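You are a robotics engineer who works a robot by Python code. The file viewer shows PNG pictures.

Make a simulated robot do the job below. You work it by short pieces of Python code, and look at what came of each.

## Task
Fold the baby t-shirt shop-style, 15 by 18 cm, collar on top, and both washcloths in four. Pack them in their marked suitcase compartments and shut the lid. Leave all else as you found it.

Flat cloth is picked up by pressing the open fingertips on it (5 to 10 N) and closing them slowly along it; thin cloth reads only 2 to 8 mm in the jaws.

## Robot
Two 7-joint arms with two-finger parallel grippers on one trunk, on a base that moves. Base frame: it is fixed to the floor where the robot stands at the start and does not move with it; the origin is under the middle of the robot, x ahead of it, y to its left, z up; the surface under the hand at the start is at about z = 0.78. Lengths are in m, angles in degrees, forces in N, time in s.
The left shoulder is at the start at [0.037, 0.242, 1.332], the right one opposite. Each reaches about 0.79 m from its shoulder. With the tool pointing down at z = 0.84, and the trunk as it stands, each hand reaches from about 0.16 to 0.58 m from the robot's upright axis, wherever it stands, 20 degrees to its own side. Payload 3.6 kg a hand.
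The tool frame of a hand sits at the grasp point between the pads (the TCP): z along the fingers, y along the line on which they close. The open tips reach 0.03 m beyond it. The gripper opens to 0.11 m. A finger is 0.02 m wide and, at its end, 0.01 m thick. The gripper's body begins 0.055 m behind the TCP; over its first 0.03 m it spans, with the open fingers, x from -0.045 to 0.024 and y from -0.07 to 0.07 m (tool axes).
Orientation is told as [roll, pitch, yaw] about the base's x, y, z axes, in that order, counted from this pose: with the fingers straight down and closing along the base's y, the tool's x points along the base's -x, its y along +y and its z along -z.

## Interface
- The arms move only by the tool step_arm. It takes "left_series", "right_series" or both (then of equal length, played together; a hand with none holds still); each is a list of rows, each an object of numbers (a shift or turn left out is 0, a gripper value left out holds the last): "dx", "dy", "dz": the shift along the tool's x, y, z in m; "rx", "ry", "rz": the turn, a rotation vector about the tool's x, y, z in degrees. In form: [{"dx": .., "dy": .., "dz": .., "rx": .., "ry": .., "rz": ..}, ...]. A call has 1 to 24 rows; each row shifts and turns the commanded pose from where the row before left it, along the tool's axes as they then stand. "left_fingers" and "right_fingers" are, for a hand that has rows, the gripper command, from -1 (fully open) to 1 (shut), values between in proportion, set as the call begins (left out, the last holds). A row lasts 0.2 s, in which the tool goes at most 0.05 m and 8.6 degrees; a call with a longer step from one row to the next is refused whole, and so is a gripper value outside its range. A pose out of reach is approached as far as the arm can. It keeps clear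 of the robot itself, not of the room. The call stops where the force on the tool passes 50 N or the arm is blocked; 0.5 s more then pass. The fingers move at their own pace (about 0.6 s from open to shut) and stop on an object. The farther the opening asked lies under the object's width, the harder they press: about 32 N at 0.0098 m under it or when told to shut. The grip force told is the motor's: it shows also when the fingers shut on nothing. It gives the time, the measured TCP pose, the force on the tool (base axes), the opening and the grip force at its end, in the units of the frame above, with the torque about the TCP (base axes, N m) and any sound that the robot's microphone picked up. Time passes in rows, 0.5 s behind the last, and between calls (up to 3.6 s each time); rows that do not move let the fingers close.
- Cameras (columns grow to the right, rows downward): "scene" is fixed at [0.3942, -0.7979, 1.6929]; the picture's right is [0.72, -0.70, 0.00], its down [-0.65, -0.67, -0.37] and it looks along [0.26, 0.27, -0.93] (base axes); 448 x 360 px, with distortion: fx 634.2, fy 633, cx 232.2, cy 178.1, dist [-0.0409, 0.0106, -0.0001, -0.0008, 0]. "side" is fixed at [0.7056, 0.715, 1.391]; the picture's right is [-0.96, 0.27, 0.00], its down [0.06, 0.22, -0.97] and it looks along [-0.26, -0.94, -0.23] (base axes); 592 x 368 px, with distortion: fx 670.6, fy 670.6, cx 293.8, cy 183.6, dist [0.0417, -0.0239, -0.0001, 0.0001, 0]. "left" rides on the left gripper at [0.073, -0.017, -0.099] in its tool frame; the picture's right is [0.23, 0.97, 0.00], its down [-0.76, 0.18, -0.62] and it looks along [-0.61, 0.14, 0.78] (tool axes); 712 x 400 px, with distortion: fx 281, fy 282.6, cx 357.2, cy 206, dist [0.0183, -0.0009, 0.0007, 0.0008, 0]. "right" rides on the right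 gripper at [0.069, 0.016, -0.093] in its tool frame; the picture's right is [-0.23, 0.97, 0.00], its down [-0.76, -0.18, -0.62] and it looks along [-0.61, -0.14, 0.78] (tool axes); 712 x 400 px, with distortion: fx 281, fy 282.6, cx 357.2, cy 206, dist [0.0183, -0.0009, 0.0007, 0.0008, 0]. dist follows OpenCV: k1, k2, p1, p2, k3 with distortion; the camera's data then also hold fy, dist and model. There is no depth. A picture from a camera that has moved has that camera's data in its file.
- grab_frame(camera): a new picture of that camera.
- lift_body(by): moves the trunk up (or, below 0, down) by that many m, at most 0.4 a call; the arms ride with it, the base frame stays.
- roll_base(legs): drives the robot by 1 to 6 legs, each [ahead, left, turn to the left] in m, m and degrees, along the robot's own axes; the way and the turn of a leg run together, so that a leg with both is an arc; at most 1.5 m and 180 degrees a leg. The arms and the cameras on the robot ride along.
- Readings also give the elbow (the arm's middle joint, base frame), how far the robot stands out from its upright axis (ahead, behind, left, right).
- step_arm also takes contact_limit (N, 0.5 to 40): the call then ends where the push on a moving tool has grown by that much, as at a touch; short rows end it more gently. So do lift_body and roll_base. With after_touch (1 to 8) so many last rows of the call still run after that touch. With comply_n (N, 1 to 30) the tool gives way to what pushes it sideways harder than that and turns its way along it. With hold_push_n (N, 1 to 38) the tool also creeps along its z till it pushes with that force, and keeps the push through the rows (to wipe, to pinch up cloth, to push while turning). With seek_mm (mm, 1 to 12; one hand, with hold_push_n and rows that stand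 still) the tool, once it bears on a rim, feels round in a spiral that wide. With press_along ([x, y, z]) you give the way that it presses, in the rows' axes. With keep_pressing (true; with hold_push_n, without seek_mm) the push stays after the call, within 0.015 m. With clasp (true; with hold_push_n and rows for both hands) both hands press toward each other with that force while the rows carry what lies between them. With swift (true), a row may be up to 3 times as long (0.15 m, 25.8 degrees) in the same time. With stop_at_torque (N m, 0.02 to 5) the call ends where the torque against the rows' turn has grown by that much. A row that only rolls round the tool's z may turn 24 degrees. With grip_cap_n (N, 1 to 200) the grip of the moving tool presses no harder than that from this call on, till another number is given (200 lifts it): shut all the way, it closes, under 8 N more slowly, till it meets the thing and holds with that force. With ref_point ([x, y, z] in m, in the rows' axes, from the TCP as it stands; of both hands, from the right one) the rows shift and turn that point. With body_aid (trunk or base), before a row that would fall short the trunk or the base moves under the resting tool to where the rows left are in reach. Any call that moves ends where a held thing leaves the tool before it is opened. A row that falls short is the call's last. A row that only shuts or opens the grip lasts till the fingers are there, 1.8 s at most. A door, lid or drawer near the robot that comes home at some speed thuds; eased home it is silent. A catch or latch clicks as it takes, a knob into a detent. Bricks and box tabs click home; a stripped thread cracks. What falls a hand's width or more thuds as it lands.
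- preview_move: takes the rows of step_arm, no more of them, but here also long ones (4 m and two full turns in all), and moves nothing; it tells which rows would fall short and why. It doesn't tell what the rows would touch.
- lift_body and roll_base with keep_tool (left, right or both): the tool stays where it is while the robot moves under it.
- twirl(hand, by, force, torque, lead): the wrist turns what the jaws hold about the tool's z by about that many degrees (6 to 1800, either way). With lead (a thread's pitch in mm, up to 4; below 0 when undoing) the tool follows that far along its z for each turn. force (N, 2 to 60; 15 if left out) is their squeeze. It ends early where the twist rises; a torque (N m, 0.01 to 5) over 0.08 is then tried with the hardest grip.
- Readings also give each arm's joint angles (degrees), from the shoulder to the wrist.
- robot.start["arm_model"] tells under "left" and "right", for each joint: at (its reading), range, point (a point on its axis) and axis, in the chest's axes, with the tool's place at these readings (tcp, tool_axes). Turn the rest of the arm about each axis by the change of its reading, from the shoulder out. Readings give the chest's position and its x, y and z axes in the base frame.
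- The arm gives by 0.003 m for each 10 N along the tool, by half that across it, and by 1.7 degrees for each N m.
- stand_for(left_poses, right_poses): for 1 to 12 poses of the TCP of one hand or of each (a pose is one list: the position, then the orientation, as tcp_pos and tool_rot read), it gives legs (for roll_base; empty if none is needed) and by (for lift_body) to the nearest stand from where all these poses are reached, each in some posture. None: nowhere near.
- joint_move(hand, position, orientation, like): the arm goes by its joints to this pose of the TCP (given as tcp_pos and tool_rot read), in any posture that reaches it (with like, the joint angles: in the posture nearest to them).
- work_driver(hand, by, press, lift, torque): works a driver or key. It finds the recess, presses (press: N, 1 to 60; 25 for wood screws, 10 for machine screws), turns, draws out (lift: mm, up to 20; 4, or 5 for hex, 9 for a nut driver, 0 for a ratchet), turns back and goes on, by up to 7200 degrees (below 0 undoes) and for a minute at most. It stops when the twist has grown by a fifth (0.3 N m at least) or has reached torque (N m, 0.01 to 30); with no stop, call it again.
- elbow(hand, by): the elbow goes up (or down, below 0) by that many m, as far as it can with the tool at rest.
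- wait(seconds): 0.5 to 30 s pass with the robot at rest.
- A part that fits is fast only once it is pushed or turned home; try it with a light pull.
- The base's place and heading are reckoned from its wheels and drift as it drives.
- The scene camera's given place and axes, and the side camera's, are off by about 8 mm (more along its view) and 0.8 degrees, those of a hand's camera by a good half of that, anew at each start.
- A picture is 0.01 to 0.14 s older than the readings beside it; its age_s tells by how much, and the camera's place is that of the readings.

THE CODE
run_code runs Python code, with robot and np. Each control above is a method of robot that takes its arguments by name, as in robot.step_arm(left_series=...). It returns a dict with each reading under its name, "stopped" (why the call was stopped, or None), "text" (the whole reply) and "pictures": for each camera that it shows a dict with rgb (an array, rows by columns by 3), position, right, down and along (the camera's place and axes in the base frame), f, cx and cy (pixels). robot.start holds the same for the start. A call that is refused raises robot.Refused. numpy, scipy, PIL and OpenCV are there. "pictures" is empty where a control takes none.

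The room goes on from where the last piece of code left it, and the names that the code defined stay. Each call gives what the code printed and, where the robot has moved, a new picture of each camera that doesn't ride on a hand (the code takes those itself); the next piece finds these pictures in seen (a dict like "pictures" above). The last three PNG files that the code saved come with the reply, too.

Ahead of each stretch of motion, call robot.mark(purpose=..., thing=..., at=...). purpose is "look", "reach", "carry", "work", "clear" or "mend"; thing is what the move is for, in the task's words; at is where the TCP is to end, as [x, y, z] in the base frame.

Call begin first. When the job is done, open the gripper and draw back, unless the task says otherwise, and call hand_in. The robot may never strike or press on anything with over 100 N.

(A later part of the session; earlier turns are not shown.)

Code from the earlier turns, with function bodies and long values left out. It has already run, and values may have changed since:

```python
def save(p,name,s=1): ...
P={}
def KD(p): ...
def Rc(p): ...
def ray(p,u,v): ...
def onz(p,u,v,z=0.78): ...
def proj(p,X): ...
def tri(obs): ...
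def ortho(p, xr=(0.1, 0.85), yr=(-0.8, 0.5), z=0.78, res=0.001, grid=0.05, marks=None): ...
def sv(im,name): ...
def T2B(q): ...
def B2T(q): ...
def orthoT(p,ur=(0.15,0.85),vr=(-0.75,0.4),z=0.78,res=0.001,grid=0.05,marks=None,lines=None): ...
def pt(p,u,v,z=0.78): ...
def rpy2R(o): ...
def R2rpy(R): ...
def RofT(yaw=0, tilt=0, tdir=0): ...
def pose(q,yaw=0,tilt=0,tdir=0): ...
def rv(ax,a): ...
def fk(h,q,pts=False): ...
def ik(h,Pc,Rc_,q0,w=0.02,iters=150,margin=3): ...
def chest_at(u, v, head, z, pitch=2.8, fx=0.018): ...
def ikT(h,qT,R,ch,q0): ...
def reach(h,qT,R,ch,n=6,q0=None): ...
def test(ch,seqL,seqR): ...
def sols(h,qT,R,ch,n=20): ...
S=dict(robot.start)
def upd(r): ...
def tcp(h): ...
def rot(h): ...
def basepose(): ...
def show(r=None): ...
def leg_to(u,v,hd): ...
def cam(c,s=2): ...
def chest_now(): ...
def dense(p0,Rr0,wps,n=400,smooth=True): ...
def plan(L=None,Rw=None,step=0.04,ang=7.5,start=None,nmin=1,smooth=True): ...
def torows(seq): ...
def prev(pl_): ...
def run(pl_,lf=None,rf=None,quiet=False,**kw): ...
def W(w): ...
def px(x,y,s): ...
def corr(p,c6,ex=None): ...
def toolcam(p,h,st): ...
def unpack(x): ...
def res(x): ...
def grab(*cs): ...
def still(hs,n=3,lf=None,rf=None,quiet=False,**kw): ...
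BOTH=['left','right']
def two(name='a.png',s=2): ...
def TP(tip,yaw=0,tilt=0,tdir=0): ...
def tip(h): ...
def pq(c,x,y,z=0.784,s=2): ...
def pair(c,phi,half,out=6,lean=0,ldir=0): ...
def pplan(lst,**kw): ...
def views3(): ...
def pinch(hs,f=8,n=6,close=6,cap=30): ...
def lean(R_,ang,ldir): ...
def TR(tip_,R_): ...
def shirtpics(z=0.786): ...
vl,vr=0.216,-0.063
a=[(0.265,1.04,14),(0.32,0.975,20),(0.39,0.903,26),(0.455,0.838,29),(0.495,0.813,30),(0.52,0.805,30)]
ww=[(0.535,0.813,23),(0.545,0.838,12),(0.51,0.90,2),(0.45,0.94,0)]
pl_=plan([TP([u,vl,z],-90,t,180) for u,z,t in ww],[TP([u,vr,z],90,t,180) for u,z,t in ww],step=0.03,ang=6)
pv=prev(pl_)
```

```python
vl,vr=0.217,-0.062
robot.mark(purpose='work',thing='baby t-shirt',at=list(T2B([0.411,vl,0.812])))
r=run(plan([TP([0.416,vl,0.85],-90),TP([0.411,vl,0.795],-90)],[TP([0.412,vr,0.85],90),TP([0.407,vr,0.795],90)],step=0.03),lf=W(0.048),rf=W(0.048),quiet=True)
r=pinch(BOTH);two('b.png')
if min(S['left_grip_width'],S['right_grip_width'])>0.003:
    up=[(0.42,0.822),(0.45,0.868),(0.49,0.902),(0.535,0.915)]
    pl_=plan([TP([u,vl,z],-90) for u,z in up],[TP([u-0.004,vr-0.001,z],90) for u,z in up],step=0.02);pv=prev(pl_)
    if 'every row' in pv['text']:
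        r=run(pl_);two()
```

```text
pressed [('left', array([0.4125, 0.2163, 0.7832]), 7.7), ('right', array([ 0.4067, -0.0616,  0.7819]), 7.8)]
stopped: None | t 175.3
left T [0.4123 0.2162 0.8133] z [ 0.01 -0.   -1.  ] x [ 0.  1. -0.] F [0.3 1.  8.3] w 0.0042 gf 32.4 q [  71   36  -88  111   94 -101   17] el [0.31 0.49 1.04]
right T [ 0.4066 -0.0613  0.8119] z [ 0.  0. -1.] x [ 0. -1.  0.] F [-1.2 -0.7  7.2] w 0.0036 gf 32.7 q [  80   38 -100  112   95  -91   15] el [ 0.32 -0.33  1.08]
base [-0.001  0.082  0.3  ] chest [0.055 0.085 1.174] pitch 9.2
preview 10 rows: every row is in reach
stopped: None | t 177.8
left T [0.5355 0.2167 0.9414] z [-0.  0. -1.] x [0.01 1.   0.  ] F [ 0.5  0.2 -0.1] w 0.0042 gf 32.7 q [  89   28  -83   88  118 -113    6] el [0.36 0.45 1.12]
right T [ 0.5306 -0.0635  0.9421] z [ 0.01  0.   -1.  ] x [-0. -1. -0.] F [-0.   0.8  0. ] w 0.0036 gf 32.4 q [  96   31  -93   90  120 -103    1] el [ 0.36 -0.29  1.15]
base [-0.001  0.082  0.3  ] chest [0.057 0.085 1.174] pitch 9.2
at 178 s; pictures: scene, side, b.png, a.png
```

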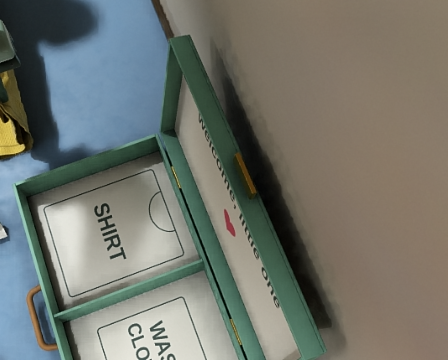

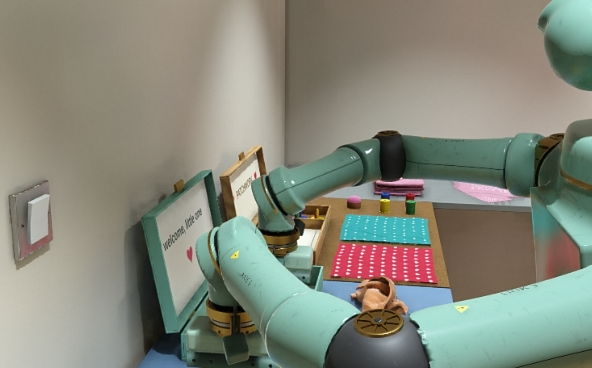

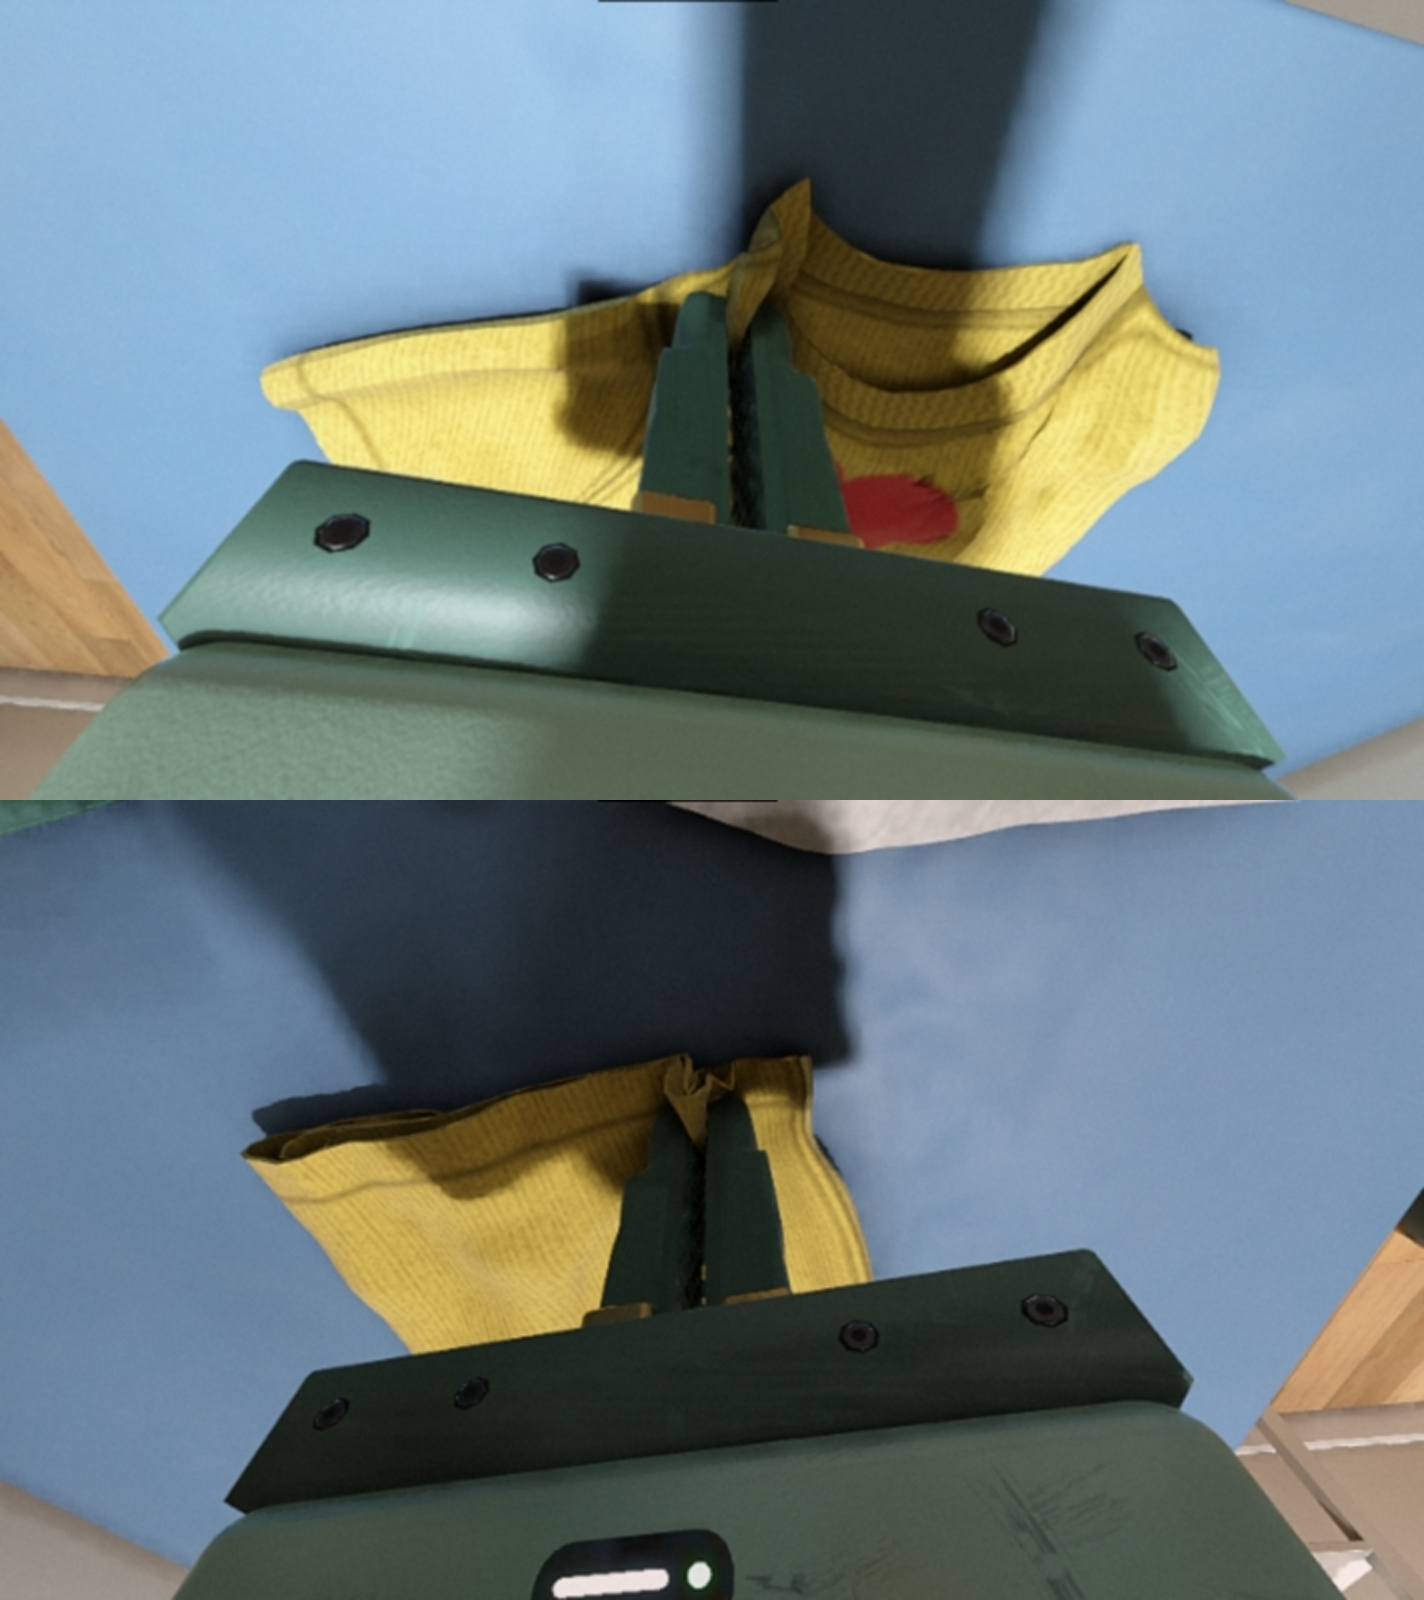

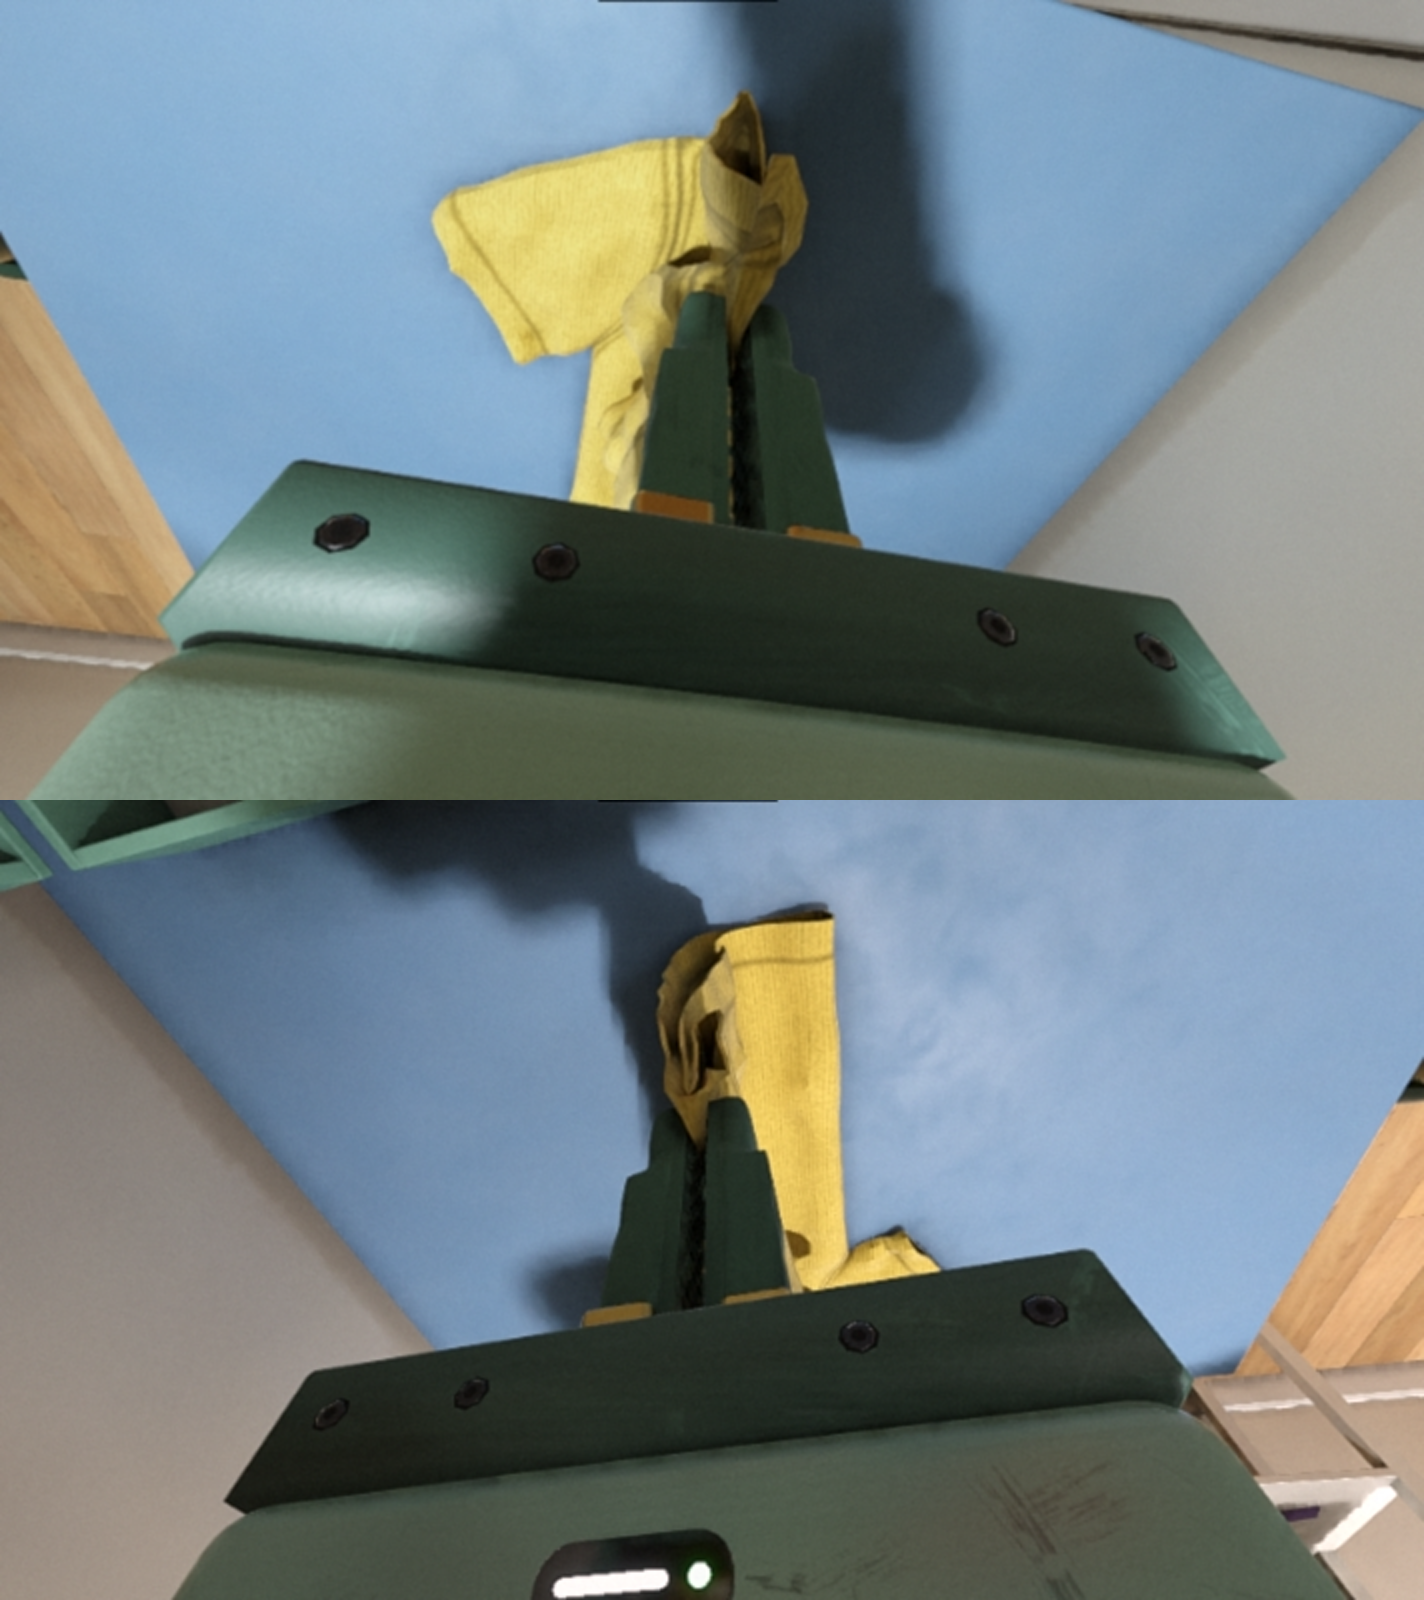

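```python
print('flap corner',pq('right',833,118),'sleeve tip',pq('left',434,208))
dn=[(0.532,0.893,15),(0.50,0.858,27),(0.468,0.826,33),(0.447,0.81,35),(0.430,0.805,35)]
pl_=plan([TP([u,vl,z],-90,t,0) for u,z,t in dn],[TP([u-0.004,vr-0.001,z-0.002],90,t,0) for u,z,t in dn],step=0.015,ang=6);pv=prev(pl_)
if 'every row' in pv['text']:
    r=run(pl_);two('c.png')
    ww=[(0.416,0.812,27),(0.405,0.838,15)]
    Lw=[TP([u,vl,z],-90,t,0) for u,z,t in ww]+[TP([0.42,0.21,0.90],-85,0),TP([0.43,0.2,0.935],-80,0)]
    Rw=[TP([u-0.004,vr,z],90,t,0) for u,z,t in ww]+[TP([0.44,-0.058,0.90],93,0),TP([0.49,-0.045,0.935],100,0)]
    pl_=plan(Lw,Rw,step=0.03,ang=7);pv=prev(pl_)
    if 'every row' in pv['text']:
        robot.mark(purpose='clear',thing='baby t-shirt',at=list(T2B([0.43,0.2,0.965])))
        r=still(BOTH,1,lf=W(0.04),rf=W(0.04),quiet=True)
        r=run(pl_);grab('left','right')
        kw=dict(ur=(0.35,0.6),vr=(-0.12,0.3),z=0.795,res=0.0005,grid=0.02)
        sv(np.vstack([orthoT(P['left'],**kw),orthoT(P['right'],**kw)]),'a.png')
```

```text
flap corner [ 0.4749 -0.0769  0.784 ] sleeve tip [0.4108 0.1742 0.784 ]
preview 13 rows: every row is in reach
stopped: None | t 182.6
left T [0.4126 0.2164 0.8297] z [ 0.57  0.   -0.82] x [-0.01  1.   -0.  ] F [ 0.7  0.1 -0.5] w 0.0042 gf 31.9 q [  64   40  -94  129   52 -107   37] el [0.29 0.5  1.02]
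right T [ 0.4084 -0.0628  0.8284] z [ 0.57 -0.   -0.82] x [-0. -1.  0.] F [ 0.2 -0.  -0.2] w 0.0036 gf 31.8 q [  73   42 -104  130   51 -102   41] el [ 0.3  -0.34  1.05]
base [-0.001  0.082  0.3  ] chest [0.056 0.085 1.174] pitch 9.2
preview 8 rows: every row is in reach
stopped: None | t 185.7
left T [0.4297 0.2001 0.9653] z [ 0.  0. -1.] x [-0.17  0.99  0.  ] F [ 0.4  0.4 -0.1] w 0.0402 gf 0.0 q [  93   34  -85  114  123 -114   37] el [0.35 0.48 1.14]
right T [ 0.4896 -0.0457  0.9657] z [-0. -0. -1.] x [ 0.18 -0.98  0.  ] F [-0.1 -0.  -0.1] w 0.0396 gf 0.1 q [  98   32  -92  100  123 -107    2] el [ 0.35 -0.3   1.17]
base [-0.001  0.082  0.3  ] chest [0.057 0.085 1.173] pitch 9.2
at 186 s; pictures: scene, side, c.png, a.png
```

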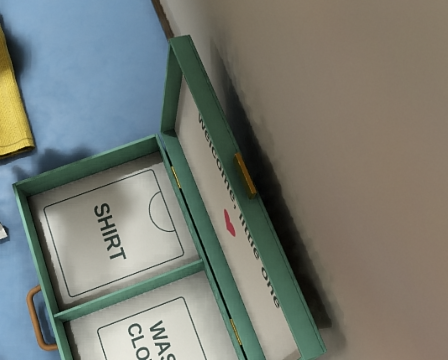

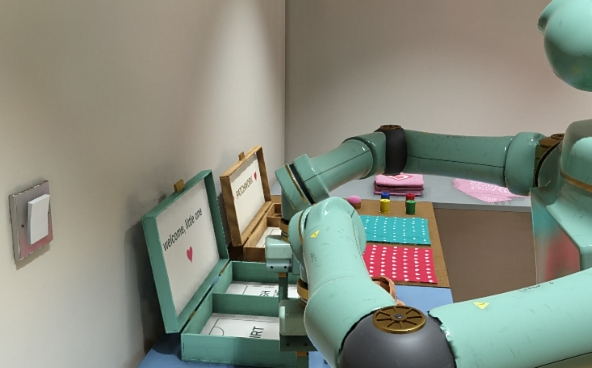

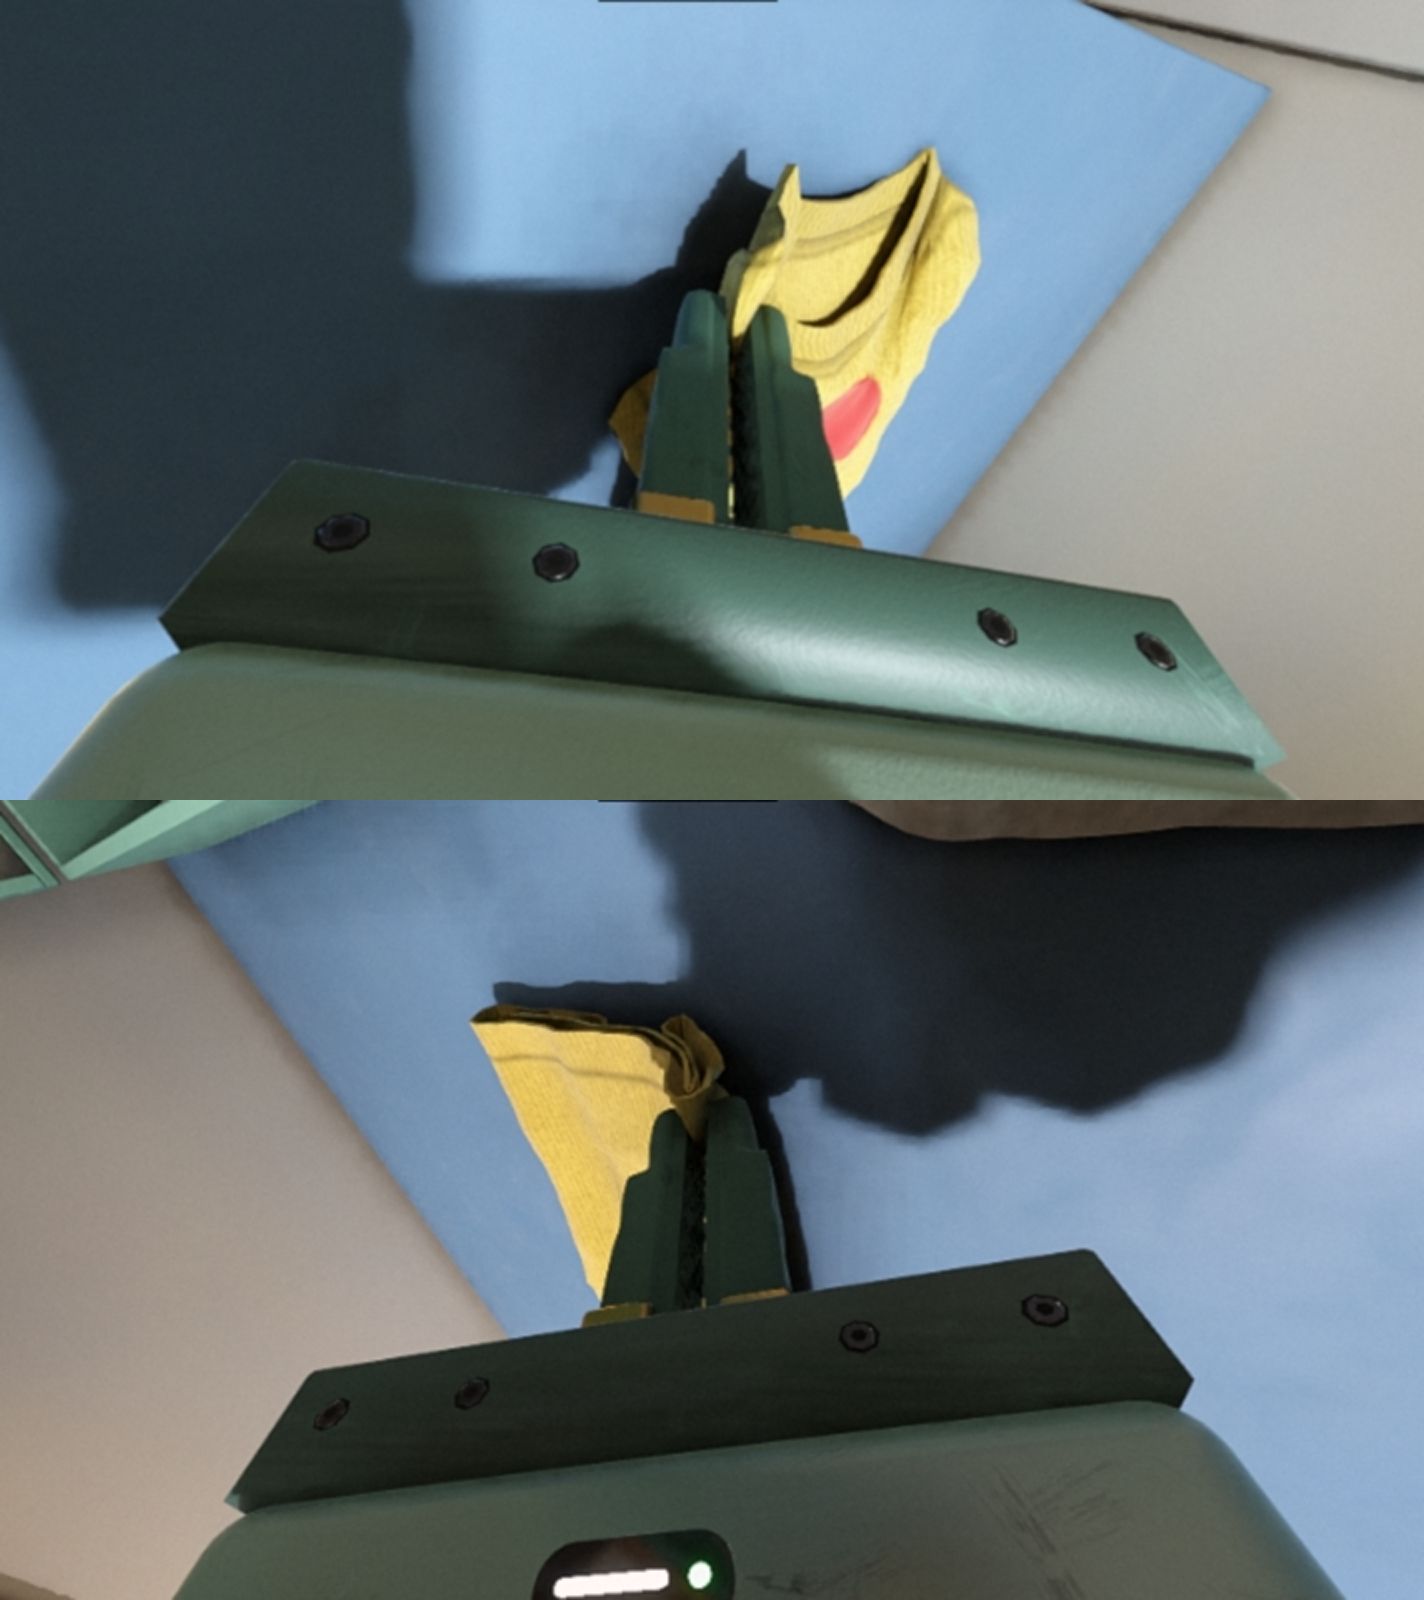

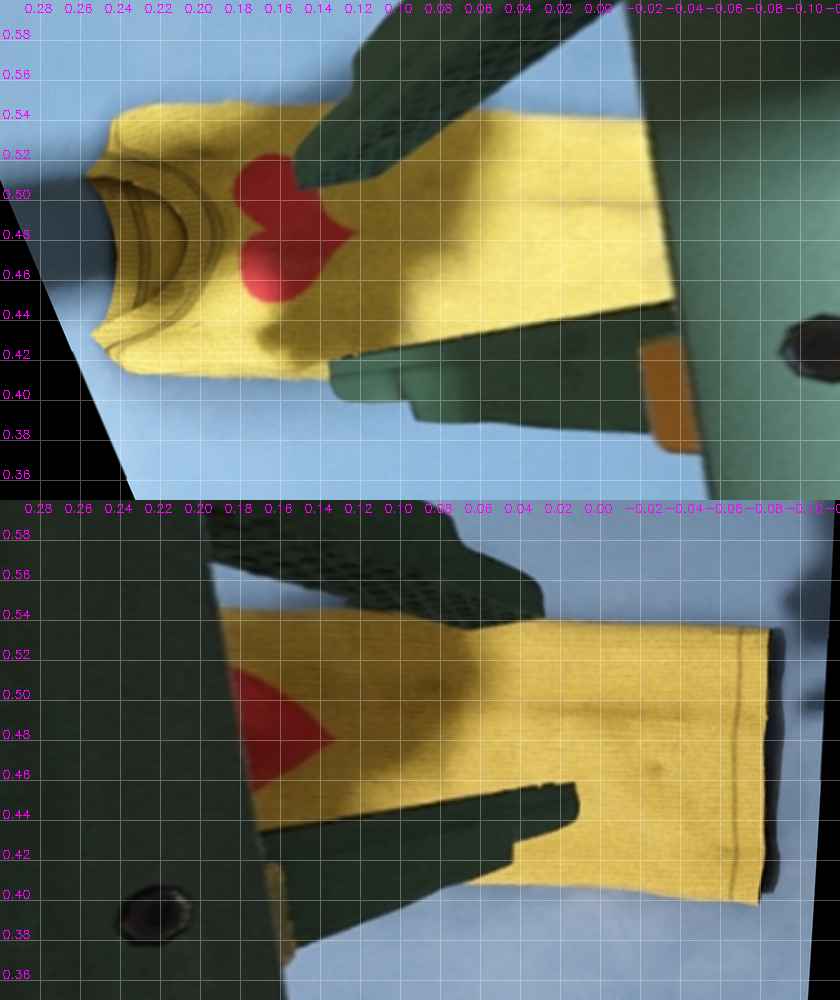

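```python
vm=0.073
Lw=[TP([0.425,0.16,0.89],-10,9,0),TP([0.422,vm+0.007,0.84],0,9,0),TP([0.427,vm,0.802],0,9,0)]
Rw=[TP([0.538,-0.015,0.89],170,9,180),TP([0.531,vm-0.007,0.84],180,9,180),TP([0.526,vm,0.802],180,9,180)]
pl_=plan(Lw,Rw,step=0.03,ang=8);pv=prev(pl_)
if 'every row' in pv['text']:
    robot.mark(purpose='reach',thing='baby t-shirt',at=list(T2B([0.425,vm,0.815])))
    r=run(pl_,lf=W(0.052),rf=W(0.052))
    if not r['stopped']:
        r=pinch(BOTH,9,8,7)
    two();print(tip('left'),tip('right'))
```

```text
preview 14 rows: every row is in reach
stopped: None | t 189.2
left T [0.4228 0.0737 0.8315] z [ 0.16  0.   -0.99] x [-0.99 -0.   -0.16] F [ 0.5  0.4 -0.2] w 0.0522 gf 0.1 q [  84   11 -101  100   92  -96  123] el [0.38 0.36 1.08]
right T [0.5321 0.0729 0.8313] z [-0.16  0.   -0.99] x [ 0.99 -0.   -0.16] F [-0.2  0.4  0.2] w 0.0516 gf 0.1 q [  76    2  -78   55  108 -111  -92] el [ 0.36 -0.14  1.05]
base [-0.001  0.082  0.3  ] chest [0.056 0.085 1.173] pitch 9.2
pressed [('left', array([0.4295, 0.0728, 0.7863]), 8.3), ('right', array([0.5242, 0.073 , 0.7839]), 9.6)]
stopped: None | t 197.3
left T [0.4254 0.0731 0.8158] z [ 0.16 -0.   -0.99] x [-0.99 -0.   -0.16] F [0.2 0.4 9.6] w 0.0068 gf 9.3 q [  81   11 -101   98   89  -94  121] el [0.37 0.35 1.07]
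right T [0.5286 0.0733 0.8135] z [-0.15  0.   -0.99] x [ 0.99  0.   -0.15] F [-0.6  0.7  9.2] w 0.0072 gf 17.5 q [  74    1  -78   54  105 -109  -94] el [ 0.36 -0.13  1.04]
base [-0.001  0.082  0.3  ] chest [0.055 0.085 1.174] pitch 9.1
[0.43030501 0.07295565 0.78620324] [0.52404734 0.07340489 0.78384559]
at 197 s; pictures: scene, side, a.png
```

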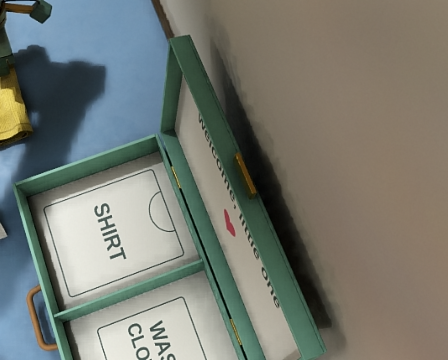

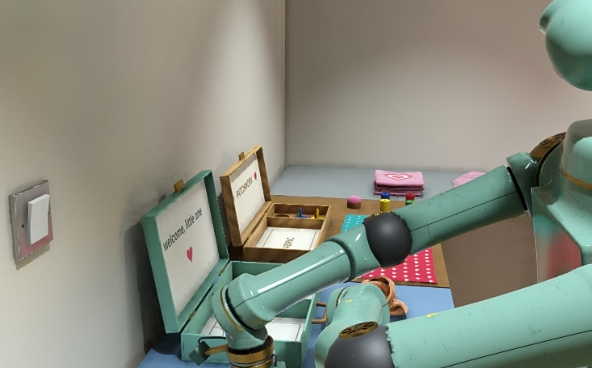

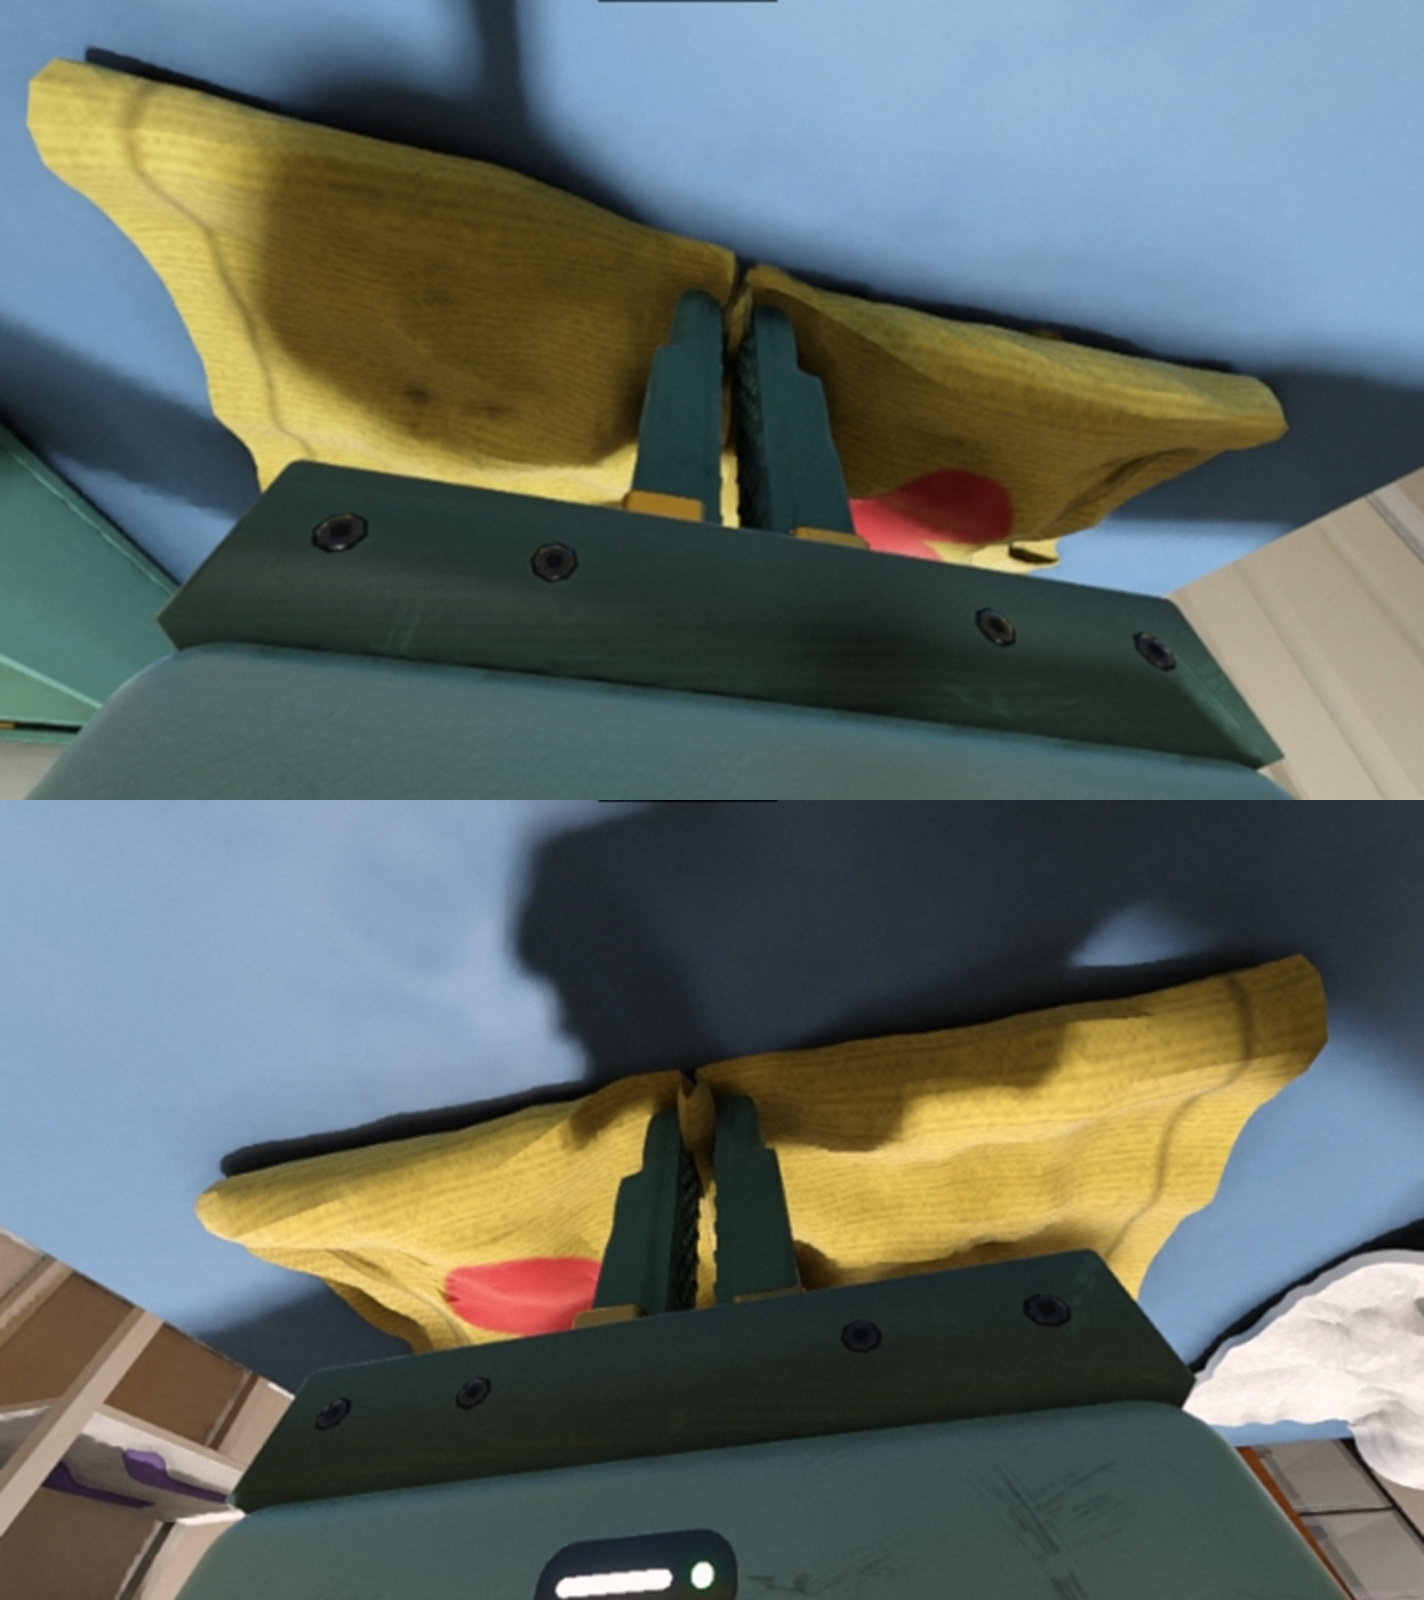

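```python
hf=0.0475;OUT=9
lst=[([0.475,vm,0.86],180,hf,OUT),([0.465,vm,0.955],180,hf,OUT)]+[([0.465-0.015*s,vm+0.008*s,0.955+0.075*min(1,1.6*s)],180-90*s,hf,OUT) for s in np.linspace(1/6,1,6)]
pl_=pplan(lst,step=0.02,ang=7);pv=prev(pl_)
if 'every row' in pv['text']:
    robot.mark(purpose='work',thing='baby t-shirt',at=list(T2B([0.45,0.133,1.06])))
    r=run(pl_);two()
```

```text
preview 22 rows: every row is in reach
stopped: None | t 202.2
left T [0.4513 0.1326 1.0551] z [-0.   -0.15 -0.99] x [ 0.    0.99 -0.15] F [ 0.1  0.3 -0.2] w 0.0062 gf 7.6 q [  93   23  -69  104  135 -126   34] el [0.37 0.42 1.15]
right T [0.4507 0.0296 1.0559] z [-0.01  0.15 -0.99] x [-0.01 -0.99 -0.15] F [-0.1 -0.  -0.3] w 0.007 gf 17.1 q [112  27 -92 104 135 -99  17] el [ 0.36 -0.27  1.24]
base [-0.001  0.082  0.3  ] chest [0.057 0.084 1.173] pitch 9.3
at 202 s; pictures: scene, side, a.png
```

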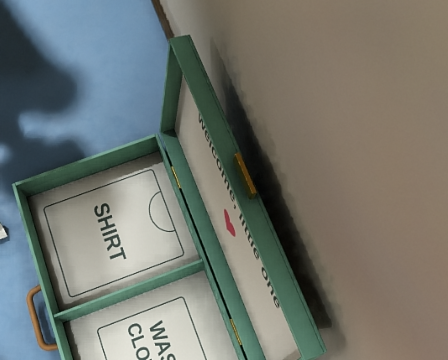

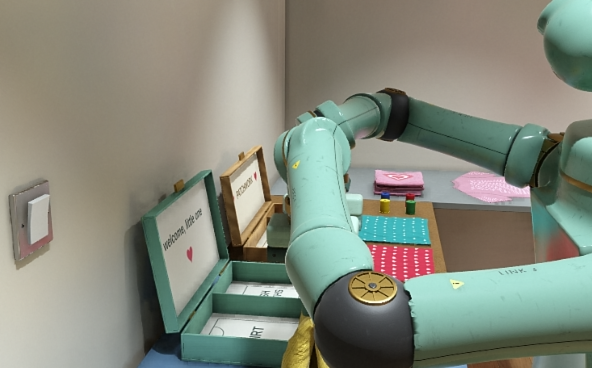

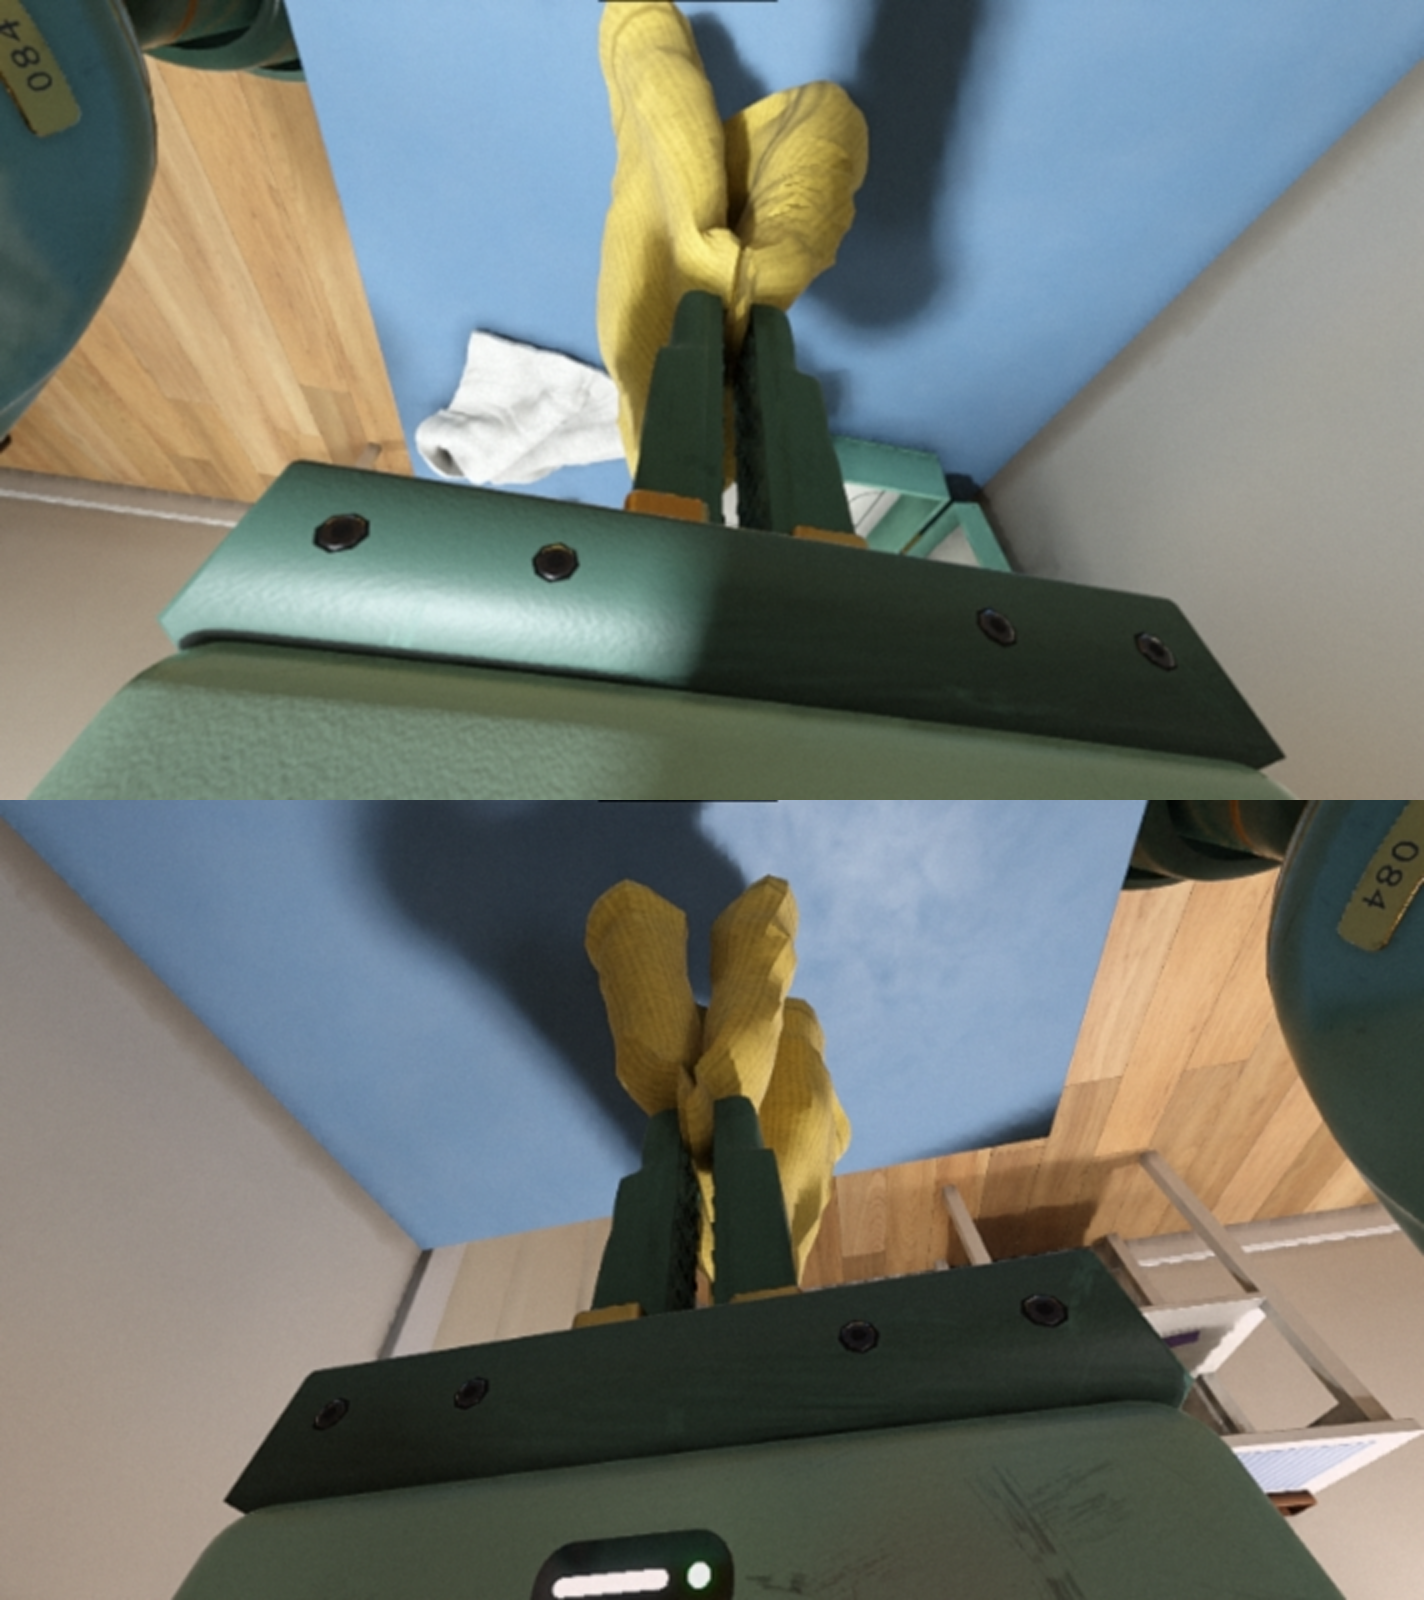

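```python
robot.mark(purpose='carry',thing='baby t-shirt',at=list(T2B([0.54,-0.207,0.845])))
r=upd(robot.roll_base(legs=[leg_to(0.0,-0.262,0.2)]));show(r)
grab('left','right','side')
kw=dict(ur=(0.36,0.76),vr=(-0.42,-0.1),z=0.785,res=0.0006,grid=0.02)
kw2=dict(kw);kw2['z']=0.895
sv(np.vstack([np.hstack([orthoT(P['left'],**kw),orthoT(P['right'],**kw)]),np.hstack([orthoT(P['left'],**kw2),orthoT(P['right'],**kw2)])[330:]]),'a.png')
```

```text
stopped: None | t 205.1
left T [ 0.4522 -0.2193  1.0556] z [-0.   -0.15 -0.99] x [ 0.    0.99 -0.15] F [ 0.2  0.5 -0.1] w 0.0062 gf 8.2 q [  93   23  -69  104  135 -125   34] el [0.38 0.07 1.15]
right T [ 0.451  -0.3219  1.0557] z [ 0.    0.15 -0.99] x [-0.01 -0.99 -0.15] F [-0.   0.1 -0.1] w 0.007 gf 16.3 q [112  27 -92 105 134 -98  18] el [ 0.36 -0.62  1.24]
base [-0.002 -0.259 -0.6  ] chest [ 0.057 -0.265  1.173] pitch 9.3
at 205 s; pictures: scene, side, a.png
```

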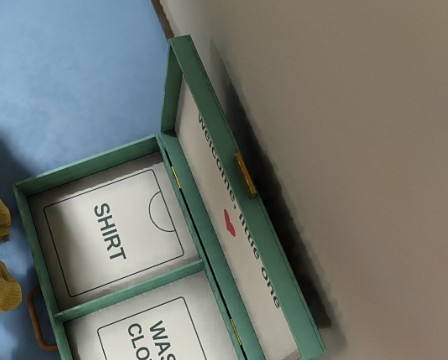

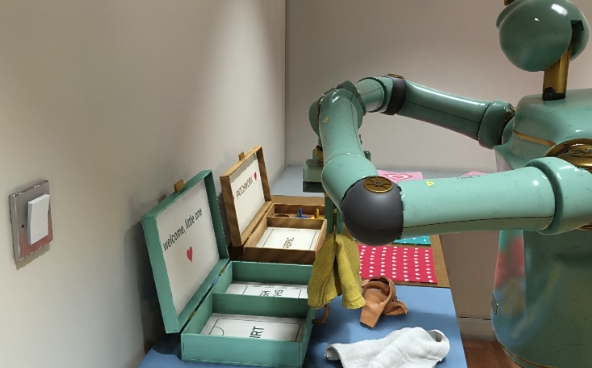

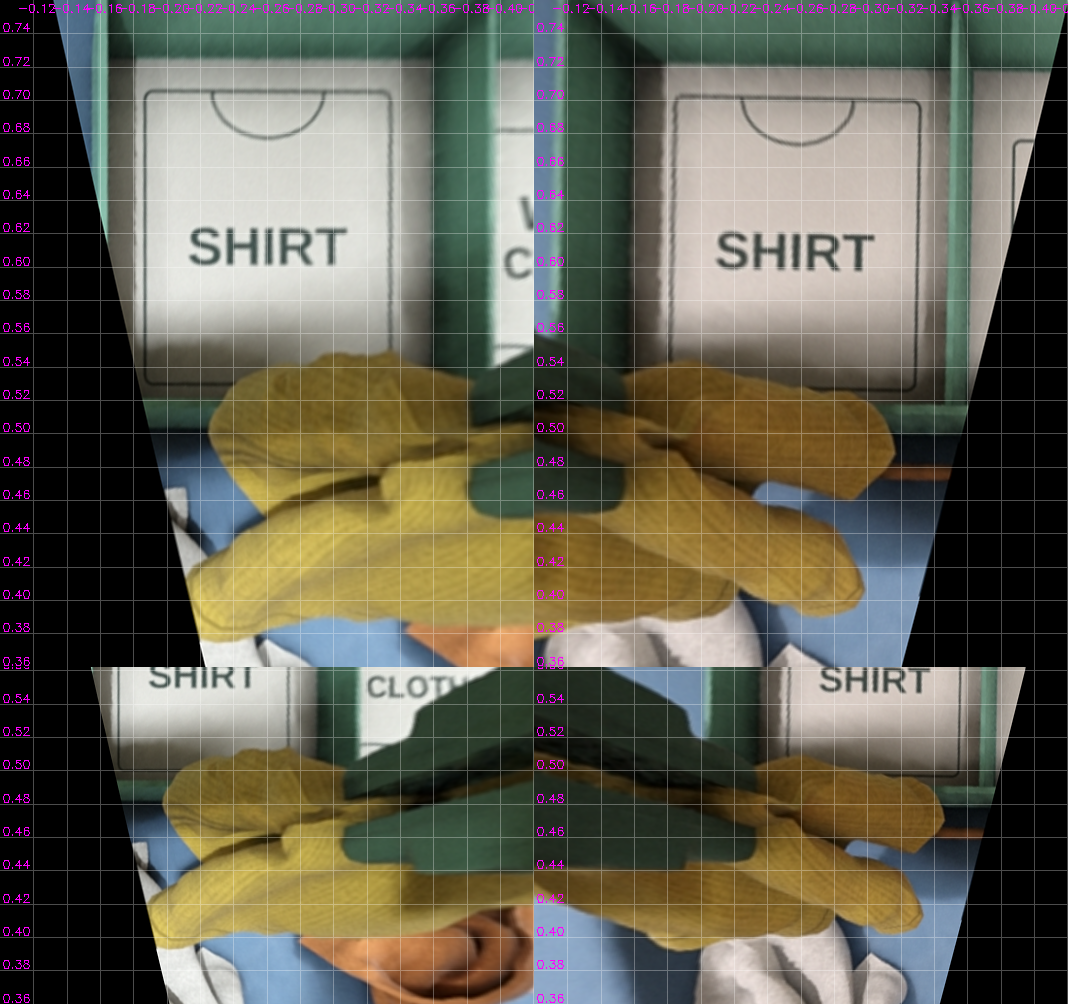

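```python
vc=-0.259
a=[(0.56,1.028,10),(0.64,1.0,22),(0.674,0.958,25),(0.692,0.928,25),(0.662,0.90,25),(0.61,0.862,25),(0.572,0.83,24),(0.551,0.815,23)]
pl_=pplan([([u,vc,z],90,hf,OUT,t,0) for u,z,t in a],step=0.018,ang=5);pv=prev(pl_)
def casepic():
    views3()
    kw=dict(ur=(0.48,0.75),vr=(-0.38,-0.13),res=0.0004,grid=0.02)
    sv(np.hstack([orthoT(P['scene'],z=0.785,**kw),orthoT(P['scene'],z=0.803,**kw)]),'c.png')
if 'every row' in pv['text']:
    r=run(pl_);casepic()
```

```text
preview 26 rows: every row is in reach
stopped: None | t 212.8
left T [ 0.539  -0.2064  0.8427] z [ 0.39 -0.16 -0.91] x [ 0.06  0.99 -0.15] F [ 0.7  0.5 -0.4] w 0.006 gf 7.0 q [ 58  22 -64  96  66 -97   0] el [0.31 0.07 0.98]
right T [ 0.5393 -0.3112  0.8426] z [ 0.38  0.15 -0.91] x [ 0.06 -0.99 -0.14] F [-0.  -0.4  0.1] w 0.0068 gf 16.1 q [ 84  22 -98  94  74 -75  10] el [ 0.36 -0.6   1.09]
base [-0.002 -0.259 -0.6  ] chest [ 0.057 -0.264  1.173] pitch 9.2
at 213 s; pictures: scene, side, a.png, b.png, c.png
```

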